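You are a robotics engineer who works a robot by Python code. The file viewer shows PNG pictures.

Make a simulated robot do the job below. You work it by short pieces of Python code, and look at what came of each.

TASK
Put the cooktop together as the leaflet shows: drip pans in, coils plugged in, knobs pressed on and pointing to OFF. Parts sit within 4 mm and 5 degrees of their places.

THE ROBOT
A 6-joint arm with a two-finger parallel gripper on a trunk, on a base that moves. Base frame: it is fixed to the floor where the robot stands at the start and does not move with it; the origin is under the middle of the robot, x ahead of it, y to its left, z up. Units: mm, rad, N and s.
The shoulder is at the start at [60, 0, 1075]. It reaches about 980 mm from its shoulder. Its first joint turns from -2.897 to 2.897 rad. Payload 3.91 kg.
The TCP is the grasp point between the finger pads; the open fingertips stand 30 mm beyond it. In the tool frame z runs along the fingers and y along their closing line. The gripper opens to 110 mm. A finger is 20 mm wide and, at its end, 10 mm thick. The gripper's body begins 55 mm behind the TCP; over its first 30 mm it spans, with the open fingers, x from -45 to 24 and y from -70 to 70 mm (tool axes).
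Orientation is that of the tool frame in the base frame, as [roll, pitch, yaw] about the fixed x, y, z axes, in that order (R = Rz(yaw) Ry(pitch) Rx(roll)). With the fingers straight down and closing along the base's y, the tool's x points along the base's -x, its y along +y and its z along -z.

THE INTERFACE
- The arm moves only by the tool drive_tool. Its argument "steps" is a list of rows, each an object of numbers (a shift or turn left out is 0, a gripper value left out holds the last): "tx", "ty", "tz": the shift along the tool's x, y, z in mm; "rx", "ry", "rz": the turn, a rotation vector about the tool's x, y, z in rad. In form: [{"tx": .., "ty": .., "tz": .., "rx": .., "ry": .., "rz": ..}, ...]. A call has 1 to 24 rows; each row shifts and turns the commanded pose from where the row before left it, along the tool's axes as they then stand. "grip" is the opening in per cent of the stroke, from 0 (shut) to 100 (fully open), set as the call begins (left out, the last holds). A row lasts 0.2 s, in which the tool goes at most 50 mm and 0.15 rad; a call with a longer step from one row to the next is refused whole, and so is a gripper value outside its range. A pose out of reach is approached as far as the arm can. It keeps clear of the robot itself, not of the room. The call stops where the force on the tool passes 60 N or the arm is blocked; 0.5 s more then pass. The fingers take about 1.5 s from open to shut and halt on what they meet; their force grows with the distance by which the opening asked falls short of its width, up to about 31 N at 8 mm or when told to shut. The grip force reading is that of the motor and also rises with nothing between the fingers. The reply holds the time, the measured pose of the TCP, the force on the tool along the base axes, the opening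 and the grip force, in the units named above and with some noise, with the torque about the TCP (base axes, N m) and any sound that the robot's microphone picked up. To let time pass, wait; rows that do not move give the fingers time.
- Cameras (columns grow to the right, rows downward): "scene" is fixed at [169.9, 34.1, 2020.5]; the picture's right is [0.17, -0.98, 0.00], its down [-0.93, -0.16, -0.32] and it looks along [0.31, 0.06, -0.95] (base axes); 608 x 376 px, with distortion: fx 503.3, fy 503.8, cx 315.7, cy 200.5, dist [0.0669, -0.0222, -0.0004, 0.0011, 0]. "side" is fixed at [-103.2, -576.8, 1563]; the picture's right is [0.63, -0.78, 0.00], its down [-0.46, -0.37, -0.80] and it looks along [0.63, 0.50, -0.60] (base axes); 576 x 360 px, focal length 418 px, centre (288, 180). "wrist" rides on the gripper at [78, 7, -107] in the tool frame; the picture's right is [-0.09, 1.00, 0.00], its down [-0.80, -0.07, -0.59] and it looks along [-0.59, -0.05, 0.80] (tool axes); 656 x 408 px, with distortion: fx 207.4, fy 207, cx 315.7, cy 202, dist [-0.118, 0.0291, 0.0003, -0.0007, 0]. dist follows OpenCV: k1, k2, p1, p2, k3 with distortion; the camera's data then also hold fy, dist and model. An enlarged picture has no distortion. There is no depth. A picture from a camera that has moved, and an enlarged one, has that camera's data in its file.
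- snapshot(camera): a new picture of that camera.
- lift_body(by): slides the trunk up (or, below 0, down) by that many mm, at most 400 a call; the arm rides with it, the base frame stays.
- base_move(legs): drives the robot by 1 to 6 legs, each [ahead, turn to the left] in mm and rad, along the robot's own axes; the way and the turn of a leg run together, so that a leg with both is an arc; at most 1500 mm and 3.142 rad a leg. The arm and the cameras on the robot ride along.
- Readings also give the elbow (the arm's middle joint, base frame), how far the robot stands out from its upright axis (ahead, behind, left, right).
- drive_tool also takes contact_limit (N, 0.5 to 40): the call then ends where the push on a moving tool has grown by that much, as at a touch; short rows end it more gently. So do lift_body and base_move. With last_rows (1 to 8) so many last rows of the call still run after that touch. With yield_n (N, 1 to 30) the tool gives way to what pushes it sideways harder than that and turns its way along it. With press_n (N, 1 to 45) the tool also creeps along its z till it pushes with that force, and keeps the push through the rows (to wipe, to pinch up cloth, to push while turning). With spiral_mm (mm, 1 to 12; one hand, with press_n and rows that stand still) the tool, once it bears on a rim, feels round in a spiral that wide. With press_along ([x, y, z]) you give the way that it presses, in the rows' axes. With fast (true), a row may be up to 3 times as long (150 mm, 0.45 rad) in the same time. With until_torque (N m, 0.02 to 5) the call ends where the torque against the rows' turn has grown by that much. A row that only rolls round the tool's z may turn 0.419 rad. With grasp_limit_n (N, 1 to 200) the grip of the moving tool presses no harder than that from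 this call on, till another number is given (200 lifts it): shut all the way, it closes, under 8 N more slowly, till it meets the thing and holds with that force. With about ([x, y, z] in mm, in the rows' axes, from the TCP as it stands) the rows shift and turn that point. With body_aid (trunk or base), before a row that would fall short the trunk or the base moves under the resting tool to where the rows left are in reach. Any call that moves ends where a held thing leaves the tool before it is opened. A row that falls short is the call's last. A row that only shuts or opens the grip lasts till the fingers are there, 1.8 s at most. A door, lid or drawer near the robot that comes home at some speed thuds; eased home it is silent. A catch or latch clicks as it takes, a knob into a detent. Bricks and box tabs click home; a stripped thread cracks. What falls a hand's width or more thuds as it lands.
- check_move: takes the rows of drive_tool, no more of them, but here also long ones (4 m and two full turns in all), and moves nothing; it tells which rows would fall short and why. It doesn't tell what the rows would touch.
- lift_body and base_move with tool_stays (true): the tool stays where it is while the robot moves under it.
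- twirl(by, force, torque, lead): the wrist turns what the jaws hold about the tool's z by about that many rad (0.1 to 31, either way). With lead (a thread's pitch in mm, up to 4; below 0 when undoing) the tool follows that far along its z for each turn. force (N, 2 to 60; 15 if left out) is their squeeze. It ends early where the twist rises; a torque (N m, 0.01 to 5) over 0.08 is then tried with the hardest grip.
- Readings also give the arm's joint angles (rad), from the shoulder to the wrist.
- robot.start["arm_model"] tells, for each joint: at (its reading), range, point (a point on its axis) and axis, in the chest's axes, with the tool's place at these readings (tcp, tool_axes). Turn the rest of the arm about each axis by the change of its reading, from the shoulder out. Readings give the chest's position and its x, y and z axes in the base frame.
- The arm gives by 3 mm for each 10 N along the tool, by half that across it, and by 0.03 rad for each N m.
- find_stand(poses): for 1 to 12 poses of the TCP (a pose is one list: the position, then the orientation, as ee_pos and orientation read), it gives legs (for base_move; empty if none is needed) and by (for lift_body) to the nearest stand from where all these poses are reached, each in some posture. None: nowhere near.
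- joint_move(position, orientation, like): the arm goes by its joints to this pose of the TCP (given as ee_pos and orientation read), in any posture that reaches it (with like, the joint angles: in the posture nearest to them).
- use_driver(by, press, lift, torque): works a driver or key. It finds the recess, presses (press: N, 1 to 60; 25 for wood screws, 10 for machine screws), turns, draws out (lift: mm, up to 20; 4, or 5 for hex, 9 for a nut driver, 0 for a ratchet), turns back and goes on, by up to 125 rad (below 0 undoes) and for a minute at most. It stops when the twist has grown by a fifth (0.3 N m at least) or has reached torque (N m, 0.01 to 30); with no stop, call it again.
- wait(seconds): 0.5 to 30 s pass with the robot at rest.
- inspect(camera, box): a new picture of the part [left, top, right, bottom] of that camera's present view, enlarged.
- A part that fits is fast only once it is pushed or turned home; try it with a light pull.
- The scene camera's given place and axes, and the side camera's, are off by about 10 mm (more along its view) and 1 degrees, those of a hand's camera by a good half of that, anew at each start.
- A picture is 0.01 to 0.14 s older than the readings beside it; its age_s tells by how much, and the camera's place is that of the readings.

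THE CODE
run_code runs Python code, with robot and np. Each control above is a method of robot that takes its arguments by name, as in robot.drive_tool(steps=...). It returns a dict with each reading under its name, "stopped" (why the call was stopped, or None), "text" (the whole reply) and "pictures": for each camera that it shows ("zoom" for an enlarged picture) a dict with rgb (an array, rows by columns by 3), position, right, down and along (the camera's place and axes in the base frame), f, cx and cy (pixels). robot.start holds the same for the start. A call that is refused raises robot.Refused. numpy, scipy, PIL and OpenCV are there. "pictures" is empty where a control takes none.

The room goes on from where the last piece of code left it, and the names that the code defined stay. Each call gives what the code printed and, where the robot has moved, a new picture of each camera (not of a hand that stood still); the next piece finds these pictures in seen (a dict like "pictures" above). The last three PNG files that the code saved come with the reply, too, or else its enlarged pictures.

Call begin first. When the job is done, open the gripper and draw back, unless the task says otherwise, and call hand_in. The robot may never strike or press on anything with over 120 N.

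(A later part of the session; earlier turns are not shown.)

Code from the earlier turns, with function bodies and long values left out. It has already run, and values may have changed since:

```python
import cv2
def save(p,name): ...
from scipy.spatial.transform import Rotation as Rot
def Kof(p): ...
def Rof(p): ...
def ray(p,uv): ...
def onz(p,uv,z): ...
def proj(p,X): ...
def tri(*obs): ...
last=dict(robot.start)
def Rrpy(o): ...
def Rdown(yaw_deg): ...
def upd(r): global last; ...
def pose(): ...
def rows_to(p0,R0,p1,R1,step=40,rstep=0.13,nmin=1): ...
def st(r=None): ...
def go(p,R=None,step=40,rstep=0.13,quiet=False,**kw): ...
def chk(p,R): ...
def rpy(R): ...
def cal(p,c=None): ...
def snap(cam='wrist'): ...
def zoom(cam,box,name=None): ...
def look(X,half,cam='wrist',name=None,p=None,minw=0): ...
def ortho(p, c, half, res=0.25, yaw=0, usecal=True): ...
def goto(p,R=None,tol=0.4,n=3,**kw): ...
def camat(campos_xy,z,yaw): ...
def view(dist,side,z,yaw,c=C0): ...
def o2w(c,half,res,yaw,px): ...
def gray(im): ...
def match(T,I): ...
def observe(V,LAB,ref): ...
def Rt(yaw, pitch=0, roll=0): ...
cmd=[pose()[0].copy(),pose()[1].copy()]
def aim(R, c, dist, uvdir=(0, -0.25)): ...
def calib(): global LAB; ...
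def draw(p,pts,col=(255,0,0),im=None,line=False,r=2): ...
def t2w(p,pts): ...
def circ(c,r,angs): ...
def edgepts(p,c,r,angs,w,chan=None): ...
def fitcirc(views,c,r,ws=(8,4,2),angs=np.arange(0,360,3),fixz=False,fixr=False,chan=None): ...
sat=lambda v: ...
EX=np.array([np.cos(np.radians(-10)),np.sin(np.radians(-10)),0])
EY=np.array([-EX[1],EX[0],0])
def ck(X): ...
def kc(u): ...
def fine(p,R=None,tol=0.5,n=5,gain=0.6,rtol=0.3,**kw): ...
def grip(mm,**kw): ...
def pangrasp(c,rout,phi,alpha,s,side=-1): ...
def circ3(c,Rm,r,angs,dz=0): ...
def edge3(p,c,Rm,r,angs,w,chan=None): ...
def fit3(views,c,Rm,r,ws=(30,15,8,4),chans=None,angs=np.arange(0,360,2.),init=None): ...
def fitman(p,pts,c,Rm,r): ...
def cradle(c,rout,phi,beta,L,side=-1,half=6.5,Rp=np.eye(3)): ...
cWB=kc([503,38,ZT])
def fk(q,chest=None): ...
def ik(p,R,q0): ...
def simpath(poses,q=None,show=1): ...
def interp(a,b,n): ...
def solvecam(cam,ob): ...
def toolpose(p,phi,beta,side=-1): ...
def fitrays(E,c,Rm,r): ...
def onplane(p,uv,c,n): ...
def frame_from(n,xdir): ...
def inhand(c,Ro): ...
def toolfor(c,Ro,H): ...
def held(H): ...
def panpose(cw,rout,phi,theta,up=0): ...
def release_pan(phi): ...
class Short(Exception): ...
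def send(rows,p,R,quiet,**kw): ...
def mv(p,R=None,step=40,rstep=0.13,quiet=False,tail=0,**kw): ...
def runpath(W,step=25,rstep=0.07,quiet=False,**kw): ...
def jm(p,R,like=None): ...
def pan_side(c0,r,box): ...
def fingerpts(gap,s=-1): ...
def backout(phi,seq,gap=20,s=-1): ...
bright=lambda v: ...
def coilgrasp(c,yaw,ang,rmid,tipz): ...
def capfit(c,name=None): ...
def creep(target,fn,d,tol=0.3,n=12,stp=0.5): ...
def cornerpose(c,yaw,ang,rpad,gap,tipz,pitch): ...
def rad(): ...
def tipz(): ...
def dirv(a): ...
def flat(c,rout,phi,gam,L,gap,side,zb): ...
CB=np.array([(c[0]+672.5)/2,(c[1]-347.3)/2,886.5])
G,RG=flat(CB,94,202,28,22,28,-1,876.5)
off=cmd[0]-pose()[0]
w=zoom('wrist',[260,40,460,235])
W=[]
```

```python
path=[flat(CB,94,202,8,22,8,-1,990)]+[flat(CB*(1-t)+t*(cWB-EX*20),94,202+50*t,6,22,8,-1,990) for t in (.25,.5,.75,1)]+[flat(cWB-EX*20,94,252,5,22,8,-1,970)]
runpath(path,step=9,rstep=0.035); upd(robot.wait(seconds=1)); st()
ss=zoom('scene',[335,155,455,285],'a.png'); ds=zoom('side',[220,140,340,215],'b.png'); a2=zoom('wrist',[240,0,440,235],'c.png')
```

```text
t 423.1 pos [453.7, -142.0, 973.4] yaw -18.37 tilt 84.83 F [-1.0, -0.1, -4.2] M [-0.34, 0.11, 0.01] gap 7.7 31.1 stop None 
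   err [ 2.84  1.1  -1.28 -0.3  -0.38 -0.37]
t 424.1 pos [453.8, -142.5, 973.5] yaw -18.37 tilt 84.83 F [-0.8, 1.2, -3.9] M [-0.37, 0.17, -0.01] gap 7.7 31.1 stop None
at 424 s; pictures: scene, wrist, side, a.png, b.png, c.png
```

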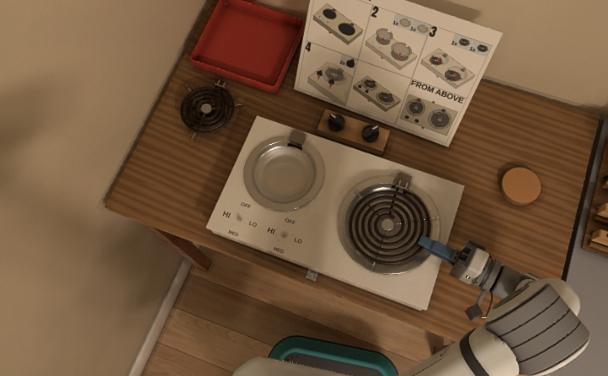

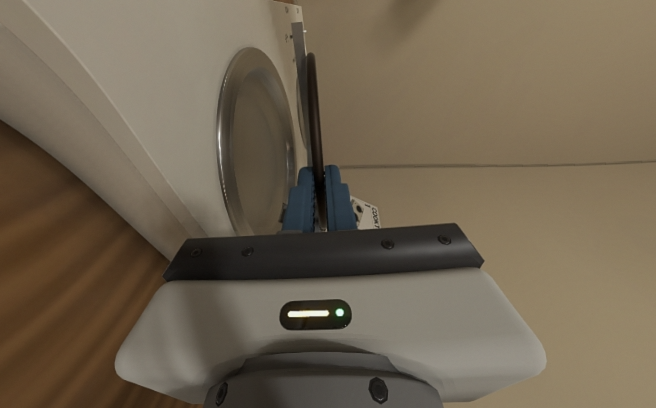

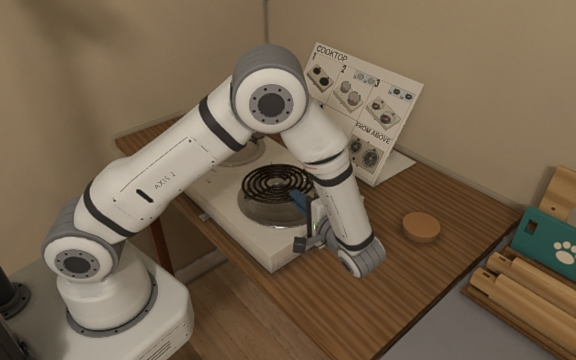

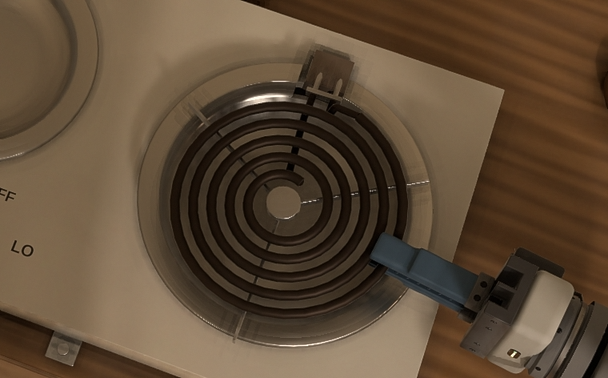

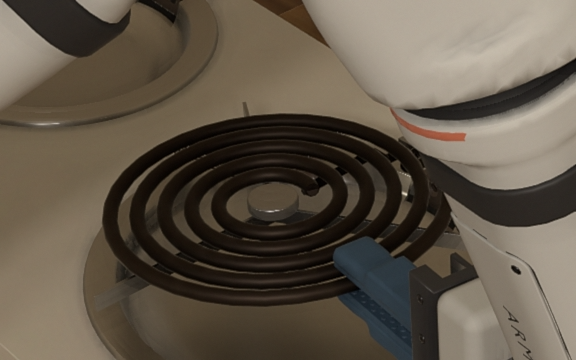

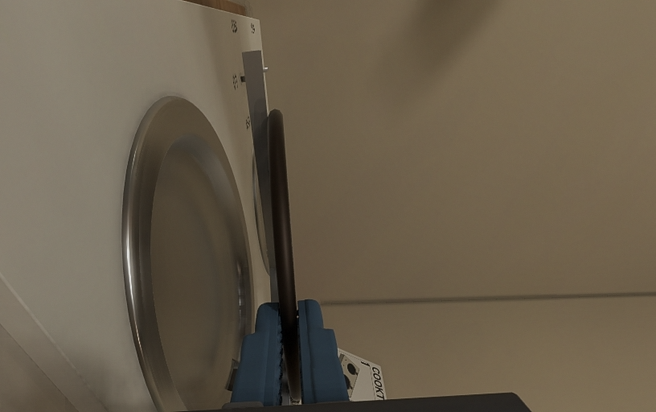

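```python
P,R=pose(); n=R[:,1]*np.sign(R[2,1])
cap,e=tri((cal(ss),(283.5,202)),(cal(ds),(273,198))); print('cap',cap,e,'tool',R.T@(cap-P))
for k,u,dz in [('prongL',(320,73),-18),('prongR',(340,78),-18),('armR',(429,182),-7),('armL',(187,99),-7),('armF',(236,338),-7)]:
    X=onplane(ss,u,cap+n*dz,n); d=X-cap; print(k,ck(X),'r %.1f ang %.1f'%(np.linalg.norm(d-n*(d@n)),np.degrees(np.arctan2(d[1],d[0]))))
print(tri((cal(ss),(187,99)),(cal(ds),(244,102))))
for u in [(242,53),(262,51),(276,112),(284,200)]:
    o,v=ray(cal(a2),u); o=R.T@(o-P);v=R.T@v; print(u,[ (o+v*d).round(1) for d in(170,200,240)])
sz=zoom('scene',[380,160,425,200],'a.png')
```

```text
cap [484.95 -45.74 965.03] [0.0, 0.0] tool [  1.     0.72 102.  ]
prongL [600.45  45.16 945.81] r 115.3 ang -7.0
prongR [601.41  29.47 947.22] r 116.3 ang -14.8
armR [538.15 -56.59 966.4 ] r 109.0 ang -71.2
armL [542.34 134.13 949.09] r 111.6 ang 49.1
armF [378.42  38.7  958.6 ] r 107.1 ang 170.3
(array([557.63,  37.9 , 948.5 ]), [0.0, 0.0])
(242, 53) [array([102.1,  -9. ,  50.8]), array([106.7, -11.8,  80.3]), array([112.8, -15.5, 119.6])]
(262, 51) [array([102.1,  -1.3,  51.3]), array([106.7,  -2.8,  80.9]), array([112.7,  -4.7, 120.4])]
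(276, 112) [array([83.3,  2. , 53.3]), array([84.5,  1.2, 83.2]), array([ 86.2,   0.1, 123.2])]
(284, 200) [array([49.9,  2.5, 51.4]), array([45.2,  1.7, 81. ]), array([ 39. ,   0.7, 120.5])]
at 424 s; pictures: a.png
```

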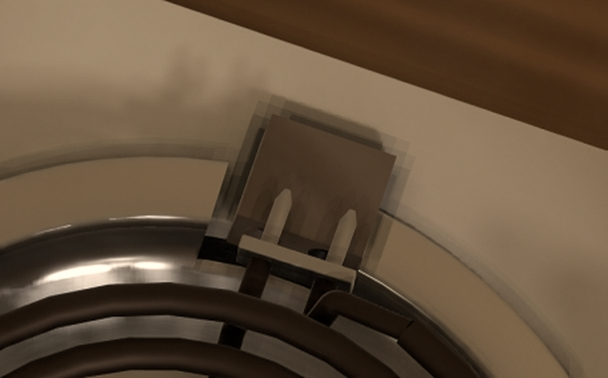

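```python
HC=inhand(cap,frame_from(n,dirv(-10.9)))
PR=np.array([115.5,0,-19.0])   # prong tips in the coil frame (origin: top of hub)
def coilpose(sock,back,up,a=-0.06,b=-0.04,dv=0,PR=None):
    nn=kc([-a,-b,1]); nn/=np.linalg.norm(nn); Ro=frame_from(nn,EX)
    tip=kc([sock[0]-back,sock[1]+dv,sock[2]+up]); return tip-Ro@PR,Ro
SKB=np.array([602.5,38.0,910.3])
c,Ro=coilpose(SKB,5,0,PR=PR); P,R=toolfor(c,Ro,HC)
print('armL bottom',ck(c+Ro@[54,94,-16.3]),'armF',ck(c+Ro@[-108,0,-16.3]),'armR',ck(c+Ro@[54,-94,-16.3]))
print([ck(P+R@np.array(v)).round(0) for v in [(0,-15,30),(0,-20,5),(0,-24,-15),(0,-25,-35),(24,-70,-55),(-45,-70,-55)]])
c,Ro=coilpose(SKB,5,8,PR=PR); P,R=toolfor(c,Ro,HC)
mv(P+[0,0,12],R,step=5,rstep=0.03,contact_limit=5); fine(P,R,step=2,n=3,contact_limit=5)
ss=zoom('scene',[335,155,455,285]); sz=zoom('scene',[380,160,425,200],'a.png'); ds=zoom('side',[230,155,340,230],'b.png'); zoom('wrist',[240,0,440,235],'c.png')
c,Ro=held(HC); print('pred tip',ck(c+Ro@PR))
```

```text
armL bottom [536.27 132.18 912.91] armF [374.56  38.64 926.36] armR [536.27 -55.67 920.43]
[array([474., -33., 924.]), array([470., -58., 920.]), array([468., -78., 917.]), array([465., -98., 917.]), array([ 436., -116.,  874.]), array([ 504., -125.,  871.])]
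t 425.2 pos [454.9, -142.2, 958.3] yaw -17.68 tilt 86.90 F [1.0, -0.3, -4.6] M [-0.33, 0.12, -0.03] gap 7.7 30.7 stop None 
   err [ 1.81  0.79 -1.92 -0.47 -0.22 -0.04]
t 428.6 pos [453.0, -142.9, 948.2] yaw -17.68 tilt 87.30 F [1.1, 0.0, -3.0] M [-0.33, 0.13, 0.01] gap 7.7 31.2 stop None 
   fine err [-0.09  0.09 -0.02] [ 0.08  0.21 -0.06] 2
pred tip [597.39  37.97 917.88]
at 429 s; pictures: scene, wrist, side, a.png, b.png, c.png
```

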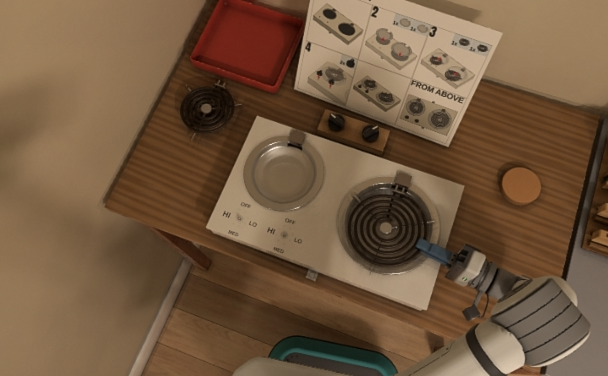

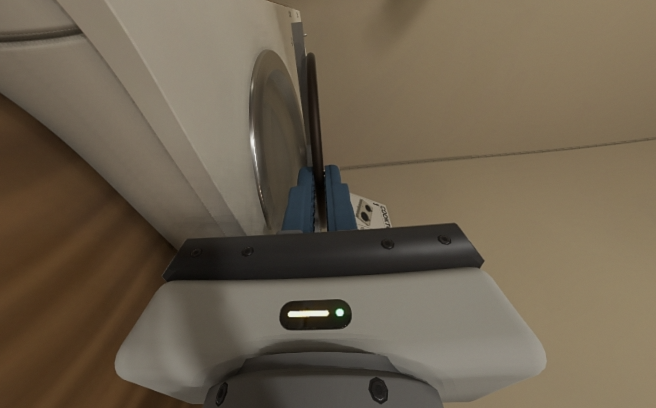

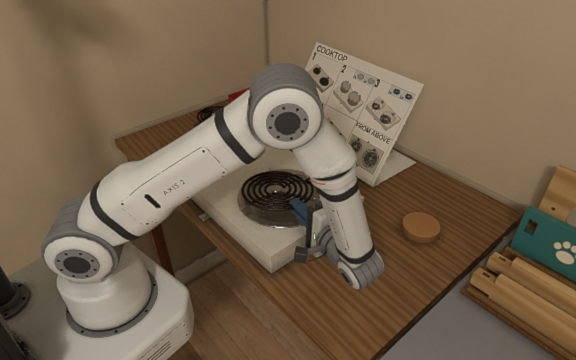

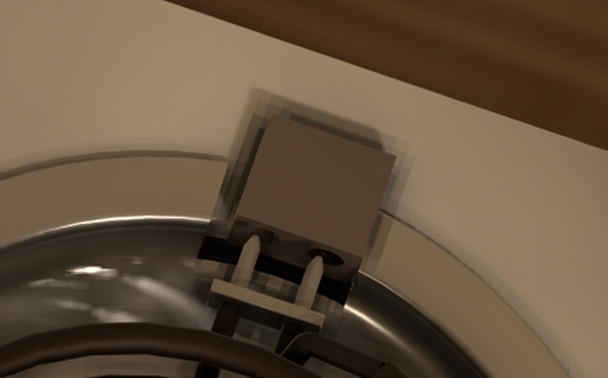

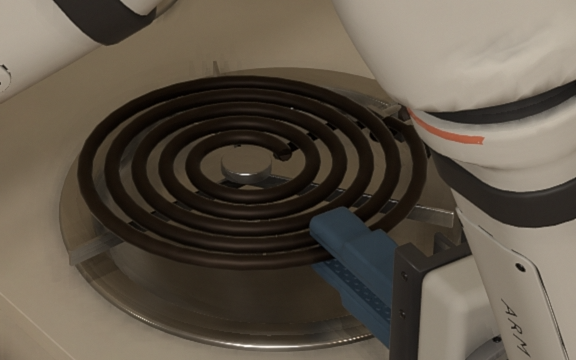

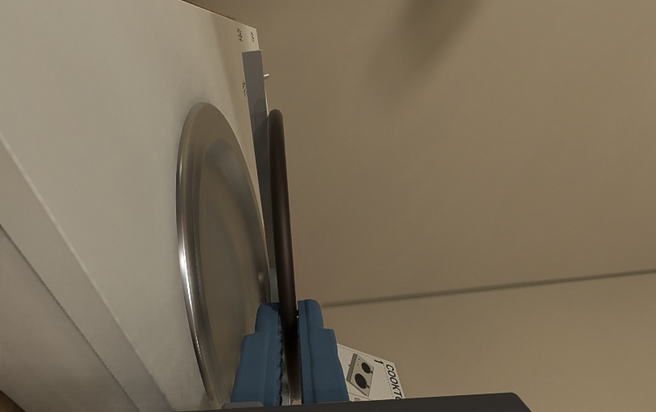

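```python
print('tips',[ck(onz(cal(sz),u,918)) for u in[(255,235),(318,256)]],'holes',[ck(onz(cal(sz),u,910.3)) for u in[(262,235),(325,257)]])
cap2,e=tri((cal(ss),(0,0)),(cal(ds),(246,160))) if False else (onz(cal(ds),(246,160),c[2]),0); print(ck(cap2),ck(c))
for k in range(7):
    r=mv(cmd[0]-[0,0,1.5],step=0.75,contact_limit=4,quiet=True,tail=3); c,Ro=held(HC)
    print(ck(c+Ro@PR),last['force'],last['moment'])
    if r['stopped'] or last['moment'][0]>-0.2: break
sz=zoom('scene',[380,160,425,200],'a.png'); ds=zoom('side',[230,155,340,230],'b.png')
```

```text
tips [array([598.41,  47.65, 918.  ]), array([598.66,  31.61, 918.  ])] holes [array([602.14,  45.91, 910.3 ]), array([602.15,  29.68, 910.3 ])]
[483.41  39.66 944.18] [483.33  39.1  944.18]
[595.86  39.12 917.08] [-0.2, -1.0, -2.9] [-0.34, 0.14, 0.01]
[595.86  38.   914.58] [-0.1, -0.5, -4.0] [-0.34, 0.11, -0.03]
[595.59  38.97 912.68] [0.3, -0.6, -3.8] [-0.33, 0.12, -0.03]
[596.39  37.89 910.48] [-1.2, -0.1, -3.6] [-0.34, 0.13, 0.01]
[596.71  38.36 909.48] [-0.2, 0.0, -4.0] [-0.33, 0.13, -0.02]
[597.24  38.25 907.68] [0.2, 0.2, -3.2] [-0.35, 0.09, 0.03]
[595.    40.43 908.16] [-1.0, 0.0, -3.5] [-0.24, 0.08, -0.04]
at 437 s; pictures: scene, wrist, side, a.png, b.png
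```

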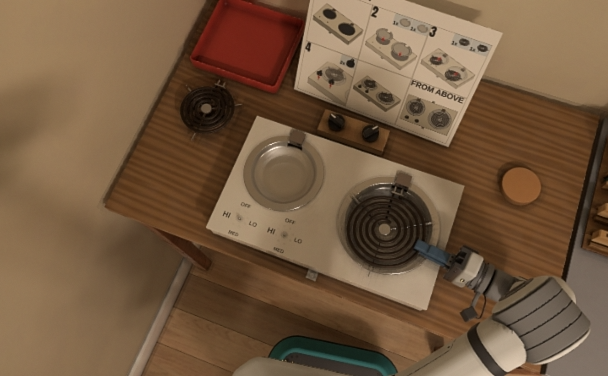

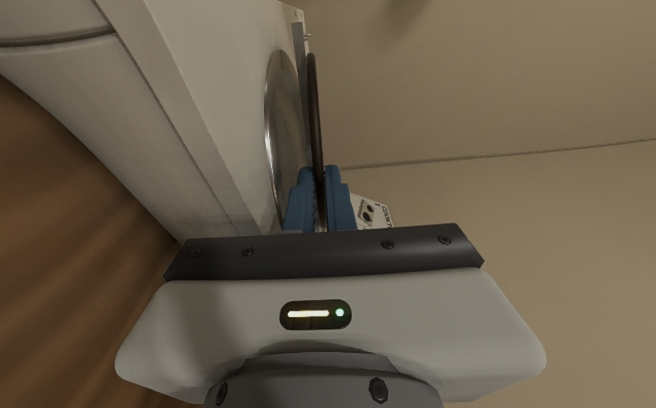

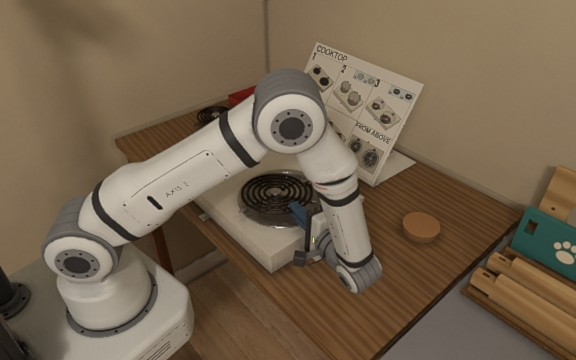

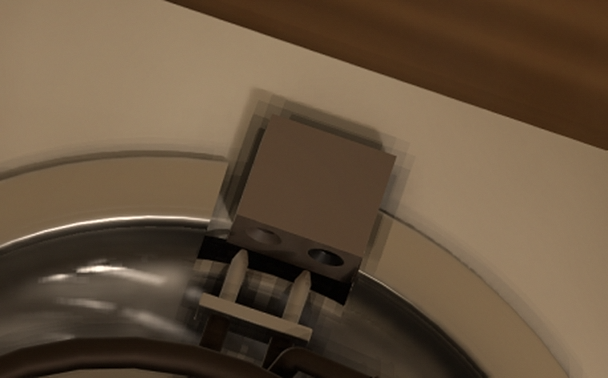

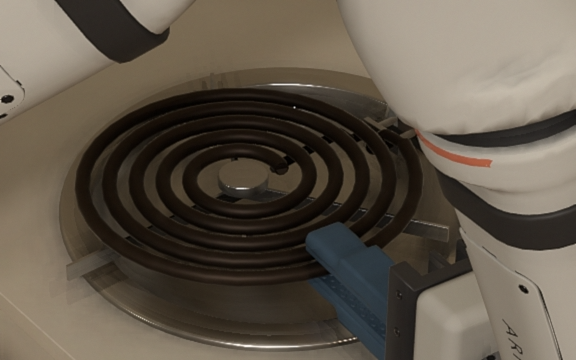

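```python
dz=zoom('side',[298,172,322,190],'c.png')
print('tips',[ck(onz(cal(sz),u,909.5)) for u in[(244,251),(307,272)]], 'tri',ck(tri((cal(sz),(244,251)),(cal(ds),(414,133)))[0]))
def tip(): c,Ro=held(HC); return ck(c+Ro@PR)
def servo(target,fn,n=8,tol=0.6,gain=0.6,lim=2.0,**kw):
    for i in range(n):
        e=np.array(target)-fn()
        if np.abs(e).max()<tol: break
        r=mv(cmd[0]+kc(np.clip(e*gain,-lim,lim)),step=0.7,quiet=True,tail=2,**kw)
        if r['stopped']: break
    print('servo',fn(),i,last['force'],last['moment'])
servo([599.5,37,909.3],tip,contact_limit=4)
sz=zoom('scene',[380,160,425,200],'a.png'); dz=zoom('side',[298,172,322,190],'b.png')
```

```text
tips [array([596.9 ,  48.72, 909.5 ]), array([597.17,  32.57, 909.5 ])] tri [605.61  47.2  894.52]
servo [600.87  36.72 910.43] 7 [0.8, 0.3, -3.7] [-0.33, 0.14, -0.01]
at 446 s; pictures: scene, wrist, side, c.png, a.png, b.png
```

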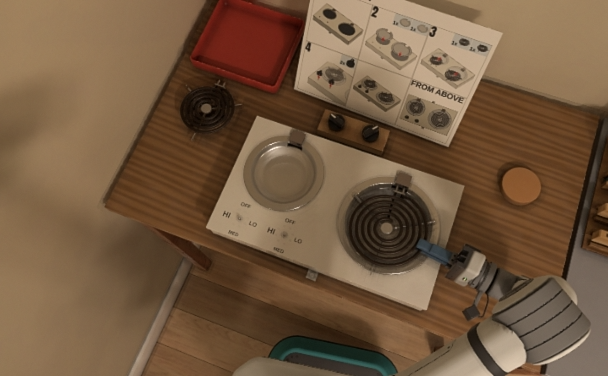

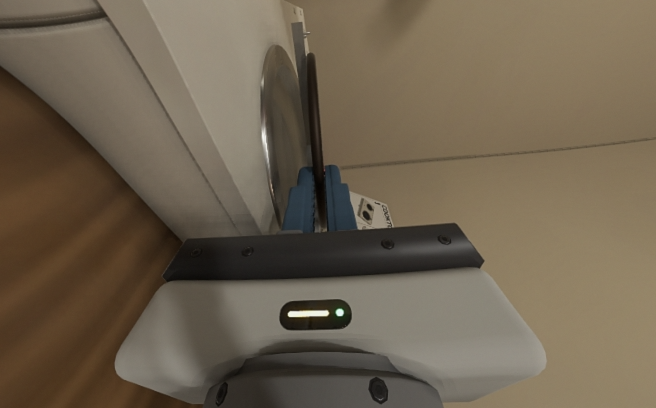

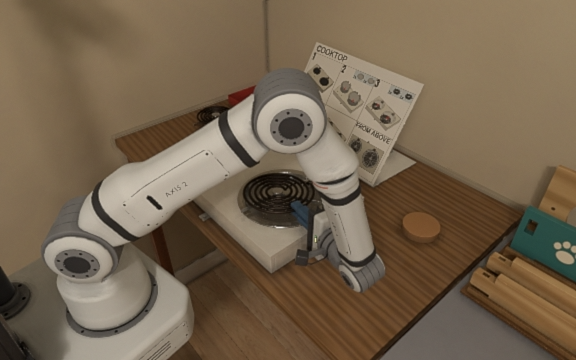

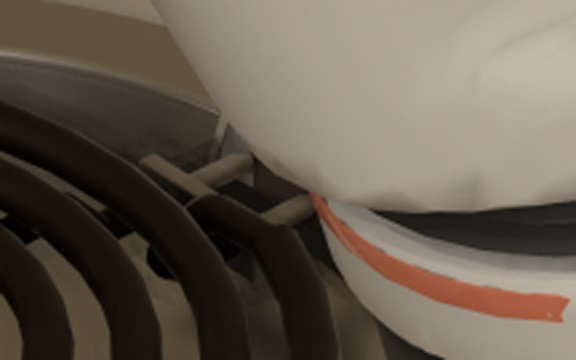

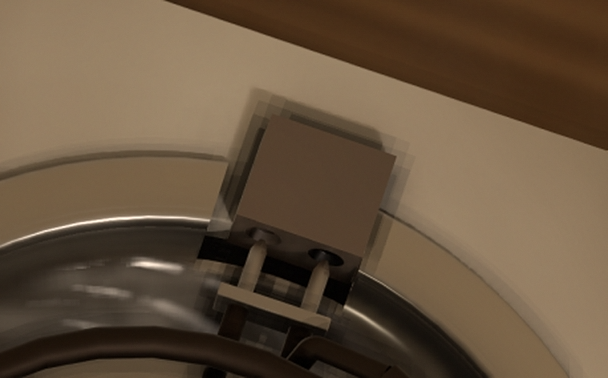

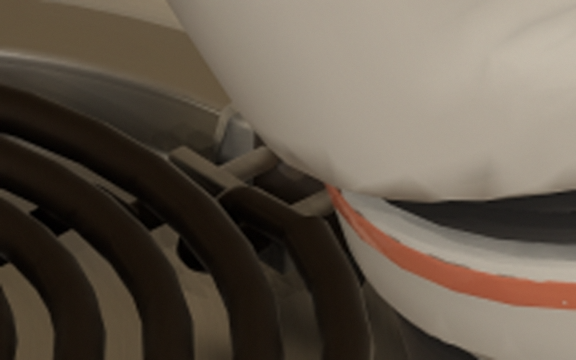

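```python
print(proj(cal(dz),[kc([602.3,45.9,910.3]),kc([594,45.9,910.3]),kc([594,45.9,907.3]),kc([602.3,29.8,910.3]),kc([594,29.8,910.3])]))
for k in range(6):
    e=np.array([0,37,909.8])-tip(); d=np.clip(e*0.4,-0.5,0.5); d[0]=1.6
    r=mv(cmd[0]+kc(d),step=0.6,contact_limit=4,quiet=True,tail=3); print(tip(),last.get('mean force'),last['moment'])
    if r['stopped'] or abs(last['moment'][2])>0.15: break
sz=zoom('scene',[380,160,425,200],'a.png'); dz=zoom('side',[298,172,322,190],'b.png')
```

```text
[[285.88 149.5 ]
 [248.91 169.38]
 [248.47 183.94]
 [353.22 194.12]
 [316.19 214.35]]
[599.83  35.72 910.23] [-0.11, 0.03, -3.42] [-0.38, 0.09, 0.0]
[601.88  36.19 908.93] [0.29, -0.05, -3.44] [-0.33, 0.15, 0.02]
[603.74  37.73 909.23] [-0.37, -0.51, -3.67] [-0.35, 0.14, 0.03]
[603.23  38.04 910.21] [-0.69, 0.51, -4.19] [-0.39, 0.23, 0.03]
[604.49  35.52 911.31] [-0.83, 0.2, -4.6] [-0.39, 0.27, 0.12]
[605.8   36.28 910.3 ] [-2.69, -0.56, -4.8] [-0.37, 0.4, 0.13]
at 454 s; pictures: scene, wrist, side, a.png, b.png
```

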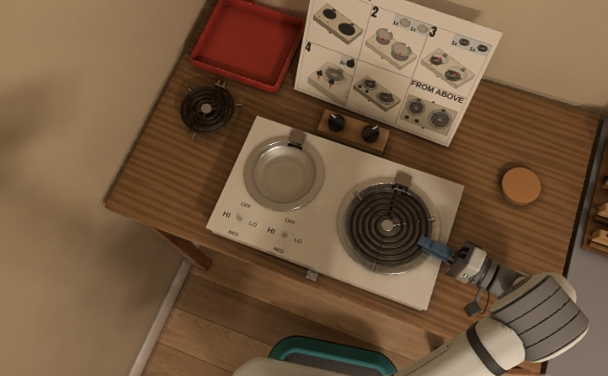

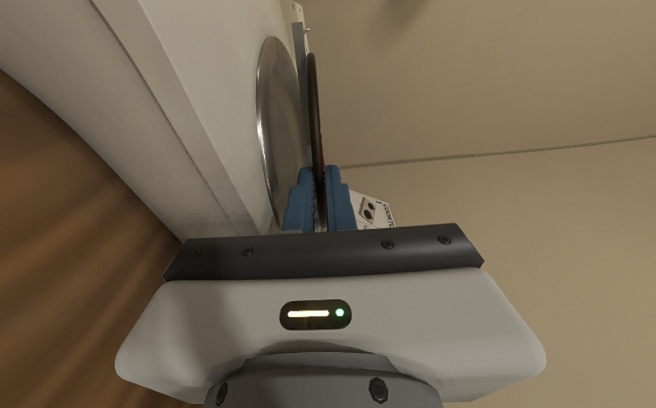

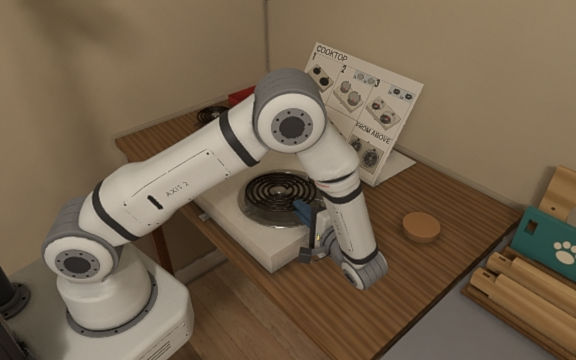

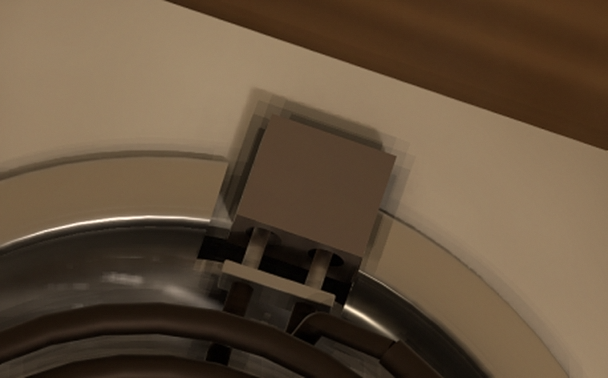

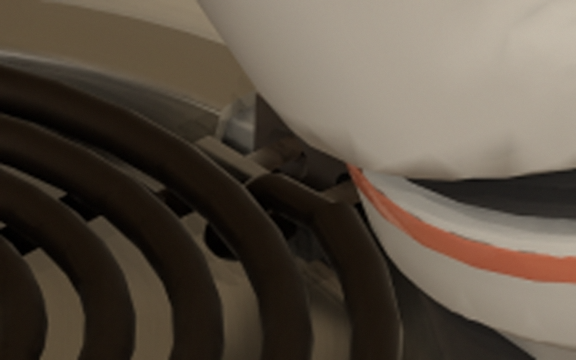

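```python
for d in [(0,0,-1.5),(1.5,0,-0.7),(1.5,0,0),(1.5,0,0),(1.5,0,0)]:
    r=mv(cmd[0]+kc(d),step=0.6,contact_limit=4,quiet=True,tail=3); print(tip(),last.get('mean force'),last['moment'])
    if r['stopped'] or abs(last['moment'][2])>0.25 or last['mean force'][0]<-4: break
sz=zoom('scene',[380,160,425,200],'a.png'); dz=zoom('side',[298,172,322,190],'b.png'); zoom('scene',[335,155,455,285],'c.png')
```

```text
[606.57  35.98 909.99] [-4.07, -2.15, -2.93] [-0.31, 0.15, 0.02]
at 455 s; pictures: scene, wrist, side, a.png, b.png, c.png
```

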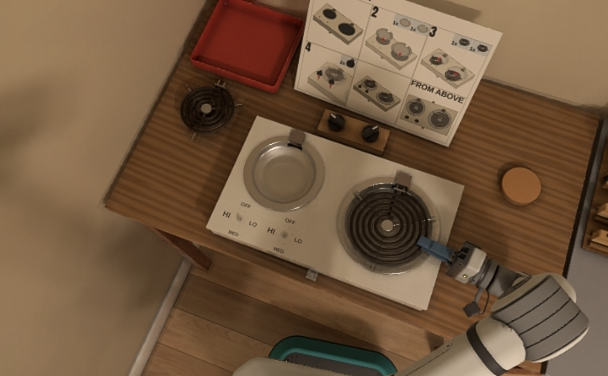

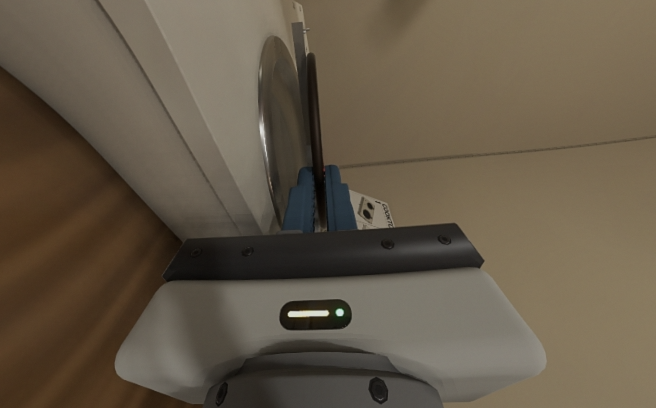

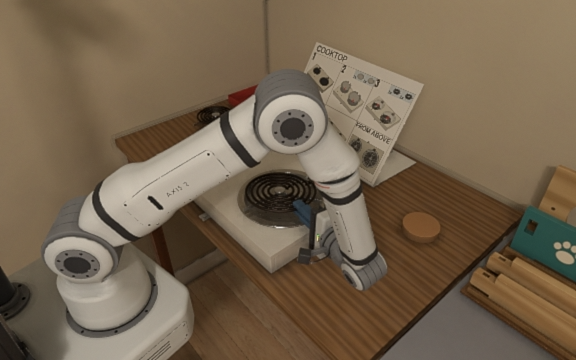

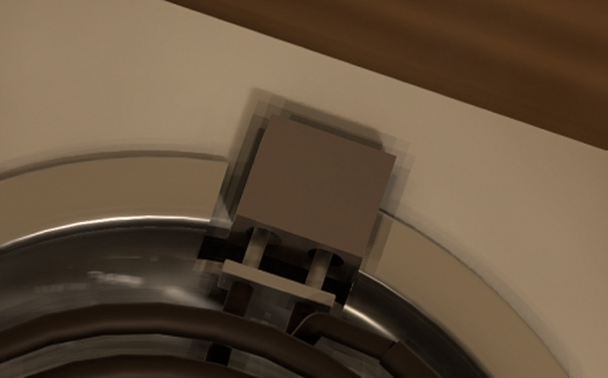

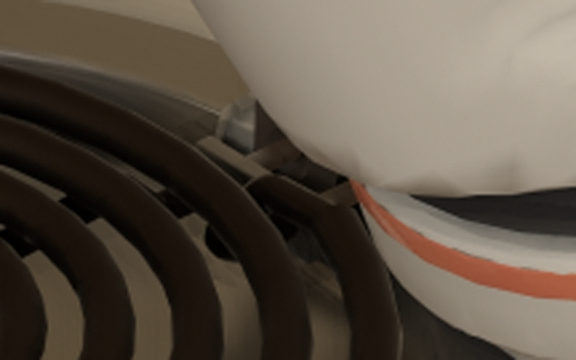

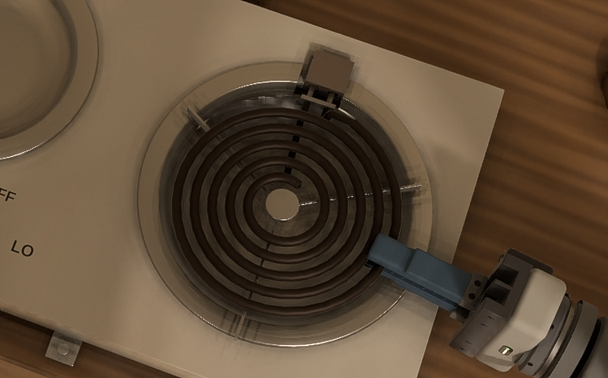

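```python
mv(cmd[0]+kc([-0.5,-0.7,1.0]),step=0.7,quiet=True,tail=2); st()
grip(12.5)
sz=zoom('scene',[380,160,425,200],'a.png')
phi=np.degrees(np.arctan2(-cmd[1][1,2],-cmd[1][0,2])); print(phi)
r=backout(phi,[(2,6,0),(5,14,-0.5),(7,24,-0.5),(8,32,0)],gap=-4,s=-1)
sz=zoom('scene',[380,160,425,200],'b.png'); zoom('scene',[335,155,455,285],'c.png')
```

```text
t 456.3 pos [462.5, -144.5, 938.4] yaw -17.74 tilt 87.59 F [-2.3, -0.7, -3.8] M [-0.26, 0.2, -0.02] gap 7.7 30.3 stop None 
t 457.1 pos [462.5, -144.6, 938.9] yaw -17.74 tilt 87.59 F [-1.0, 0.5, -2.8] M [-0.05, 0.03, 0.05] gap 13.1 1.0 stop None 
-107.37568651892765
t 462.1 pos [452.5, -176.0, 943.0] yaw -18.37 tilt 79.40 F [-0.9, -0.1, -0.3] M [0.0, -0.01, 0.02] gap 12.9 0.0 stop None 
   err [-0.14 -0.95 -0.59 -0.37 -0.19 -0.37]
at 462 s; pictures: scene, wrist, side, a.png, b.png, c.png
```

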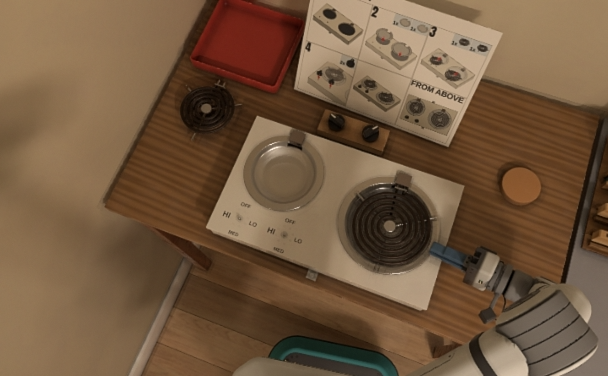

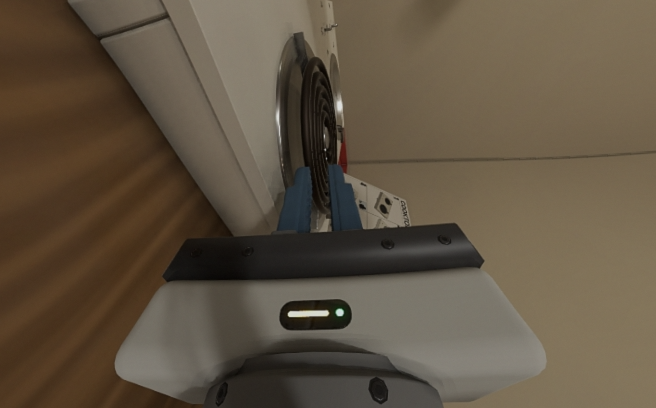

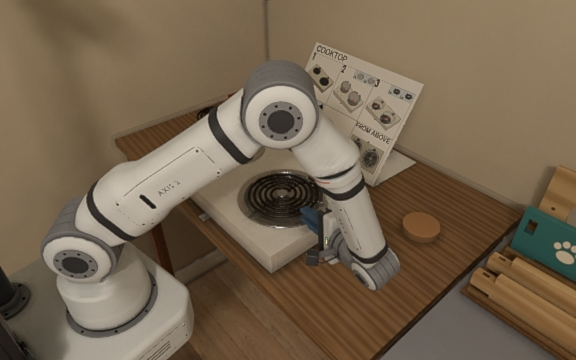

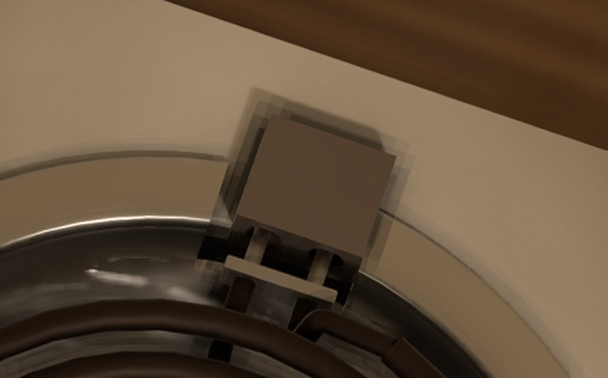

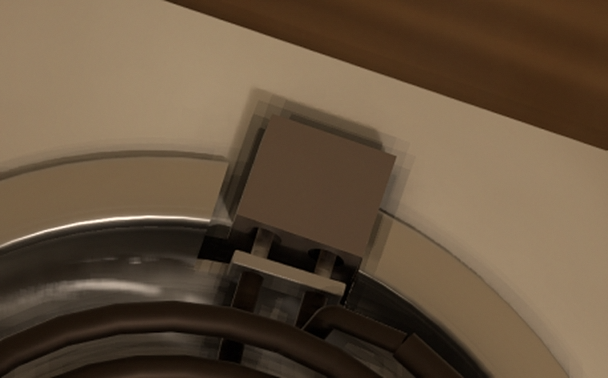

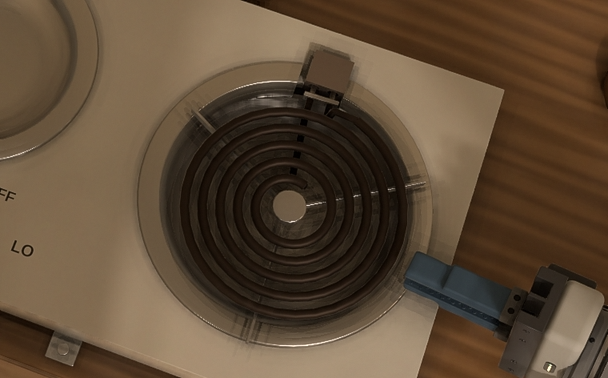

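```python
mv(cmd[0]+dirv(phi)*15+[0,0,10],step=5,contact_limit=5); mv(cmd[0]+[0,0,70],step=15)
tgt=(kc([390,30,1010]),Rdown(-10))
simpath(interp(pose(),tgt,8),show=2)
mv(*tgt,step=20,rstep=0.07,grip=24/1.1); upd(robot.wait(seconds=0.5))
ss=zoom('scene',[335,155,455,285],'a.png'); ds=zoom('side',[230,155,340,235],'b.png'); dz=zoom('side',[295,165,335,195],'c.png')
```

```text
t 464.1 pos [446.6, -190.0, 954.5] yaw -18.37 tilt 79.40 F [0.2, 0.0, 0.7] M [0.0, 0.02, 0.0] gap 12.9 0.1 stop None 
   err [-1.56 -0.63  0.91 -0.37 -0.19 -0.37]
t 465.5 pos [446.6, -188.2, 1021.8] yaw -18.37 tilt 79.40 F [-0.1, 0.5, 0.5] M [0.03, 0.0, 0.02] gap 12.9 0.0 stop None 
   err [-1.56  1.17 -1.79 -0.37 -0.19 -0.37]
0 [ 439. -169. 1020.] [ 47.  34.   0. 115.  54.  87. -61.] wrist [ 384. -353. 1092.] 
2 [ 425. -132. 1017.] [ 41.  22.   0. 123.  47.  70. -56.] wrist [ 384. -283. 1150.] 
4 [ 411.  -94. 1014.] [ 31.  12.   0. 130.  36.  54. -43.] wrist [ 386. -193. 1192.] 
6 [ 396.  -57. 1011.] [ 15.   5.   0. 135.  15.  42. -16.] wrist [ 389.  -91. 1213.] 
7 [ 389.  -38. 1010.] [  7.   4.   0. 136.   0.  40.   3.] wrist [ 389.  -38. 1215.] 
t 470.2 pos [390.4, -37.1, 1009.0] yaw -10.40 tilt 0.23 F [-1.1, 0.3, -0.4] M [0.01, -0.01, 0.02] gap 23.4 0.0 stop None 
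   err [ 1.12  1.08 -1.   -0.18 -0.14 -0.4 ]
at 471 s; pictures: scene, wrist, side, a.png, b.png, c.png
```

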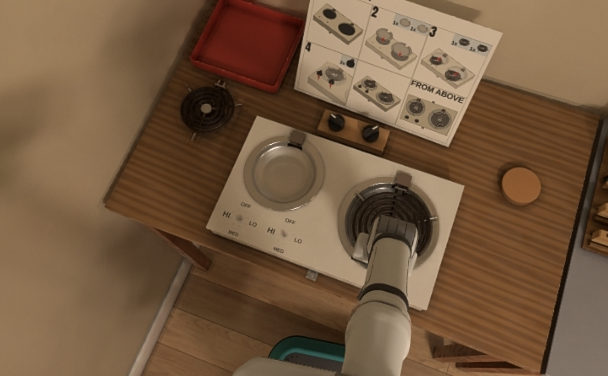

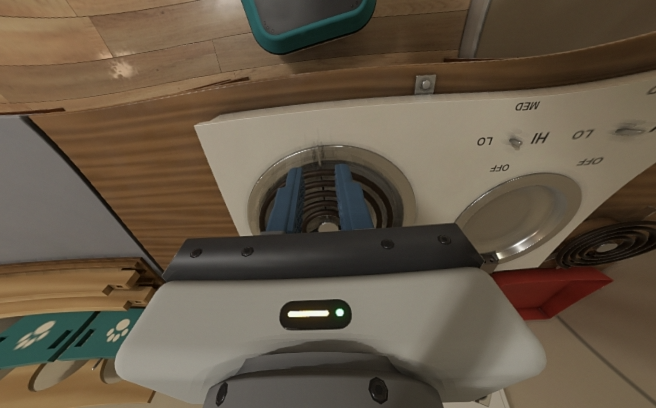

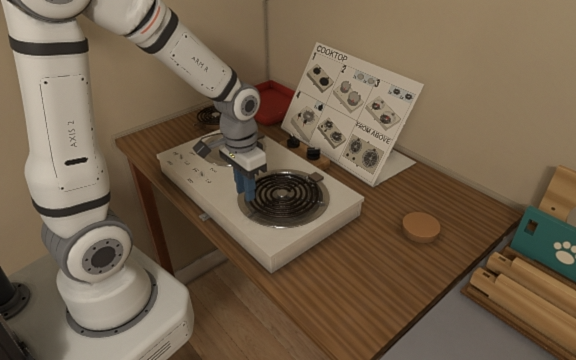

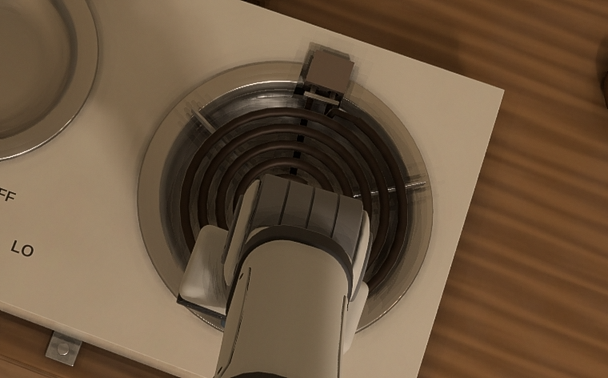

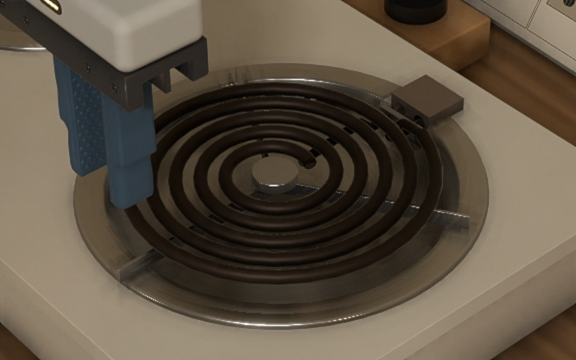

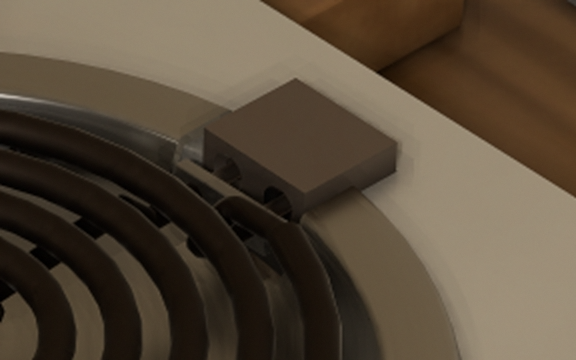

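```python
mv(kc([385,30,975]),Rdown(-10),step=10); upd(robot.wait(seconds=0.5))
c0=kc([395,30,921]); w=look(c0,30,minw=60); o=ortho(w,c0,30,0.1,-10); cv2.drawMarker(o,(300,300),(255,0,0)); save(o,'a.png')
print('cap',ck(onz(cal(ds),(275,171),928.3)),'arm tip',ck(onz(cal(ds),(121,266),921)))
```

```text
t 471.8 pos [387.5, -35.2, 972.5] yaw -10.40 tilt 0.23 F [0.4, -0.5, 0.2] M [0.05, 0.03, -0.01] gap 23.4 0.1 stop None 
   err [ 3.14  2.11 -2.5  -0.18 -0.14 -0.4 ]
cap [495.09  31.72 928.3 ] arm tip [389.82  30.84 921.  ]
at 472 s; pictures: scene, wrist, side, a.png
```

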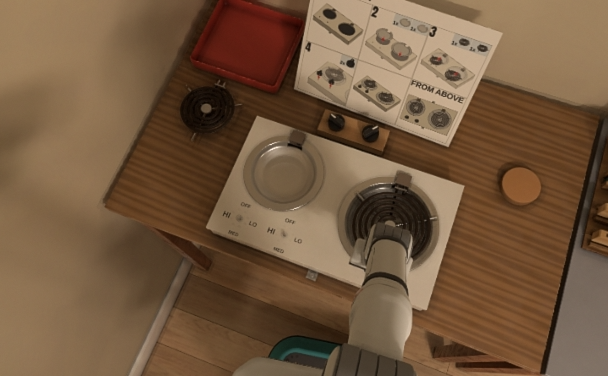

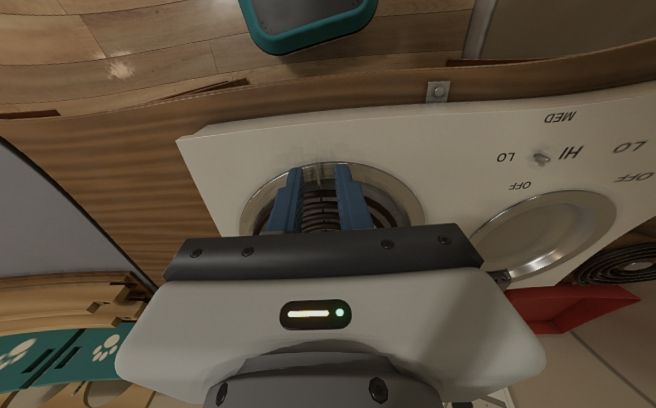

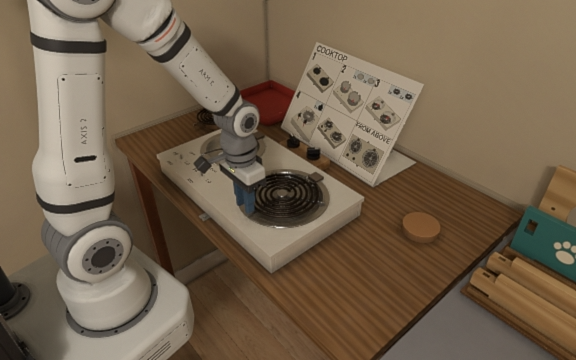

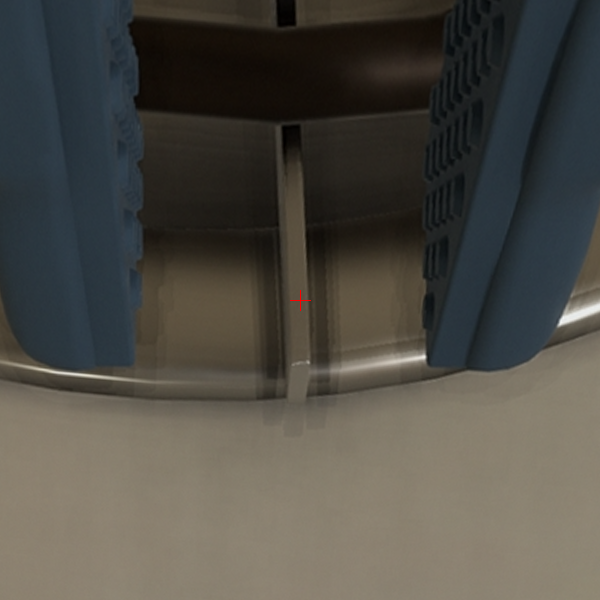

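```python
def tcp(): return ck(pose()[0])
fine(kc([389.5,30.2,962]),Rdown(-8),n=3,grip=14/1.1)
r=mv(cmd[0]-[0,0,16.5],step=1.5,contact_limit=3.5); print(tcp())
if not r['stopped']:
    grip(0)
    mv(cmd[0]+EY*(37.8-tcp()[1]),Rot.from_euler('z',-2,degrees=True).as_matrix()@cmd[1],step=1,contact_limit=5,tail=2); print(tcp())
    sz=zoom('scene',[380,160,425,200],'a.png')
    for k in range(8):
        d=np.clip((np.array([0,37.8,945.5])-tcp())*0.4,-0.5,0.5); d[0]=1.5
        r=mv(cmd[0]+kc(d),step=0.6,quiet=True,tail=3); print(tcp(),last.get('mean force'),last['moment'],[l for l in r['text'].split('\n') if 'sound' in l or 'click' in l])
        if r['stopped'] or last['mean force'][0]<-10: break
    sz=zoom('scene',[380,160,425,200],'b.png'); dz=zoom('side',[295,165,335,195],'c.png')
```

```text
t 474.8 pos [390.4, -38.1, 961.2] yaw -7.77 tilt 0.48 F [1.2, -0.4, -0.5] M [0.02, -0.01, 0.02] gap 13.7 0.0 stop None 
   fine err [ 1.57 -0.21 -0.8 ] [0.21 0.43 0.23] 2
t 477.3 pos [388.1, -37.9, 943.7] yaw -7.77 tilt 0.48 F [0.1, 0.5, 0.0] M [-0.02, -0.01, 0.01] gap 13.7 0.1 stop None 
   err [-0.48  1.07 -1.68 -0.24 -0.13 -0.18]
[388.79  30.07 943.7 ]
t 478.1 pos [388.0, -38.7, 942.9] yaw -7.77 tilt 0.48 F [-0.3, 1.6, 1.7] M [0.0, 0.0, 0.01] gap 1.7 31.1 stop None 
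t 480.7 pos [389.9, -29.8, 944.1] yaw -10.06 tilt 0.18 F [-0.7, -1.0, -0.5] M [0.02, -0.01, 0.0] gap 1.7 30.9 stop None 
   err [-0.16  0.76 -1.28 -0.41 -0.38 -0.47]
[389.15  38.36 944.1 ]
[391.31  37.62 944.2 ] [-0.66, 0.19, -0.28] [0.04, -0.05, 0.01] []
[392.61  36.02 944.6 ] [-0.54, 0.19, -0.39] [0.03, 0.05, -0.01] []
[395.51  38.57 945.5 ] [-0.08, -0.55, -1.9] [0.02, 0.02, -0.03] []
[395.66  36.56 944.8 ] [-2.13, -1.7, -4.38] [-0.02, -0.02, 0.01] []
[395.76  36.58 944.8 ] [-5.0, -1.21, -5.33] [-0.06, 0.0, -0.01] []
[395.86  36.6  944.8 ] [-7.09, -1.89, -5.08] [-0.06, 0.07, 0.03] []
[395.94  36.71 944.8 ] [-11.18, -6.67, -4.27] [-0.13, 0.2, 0.01] []
at 490 s; pictures: scene, wrist, side, a.png, b.png, c.png
```

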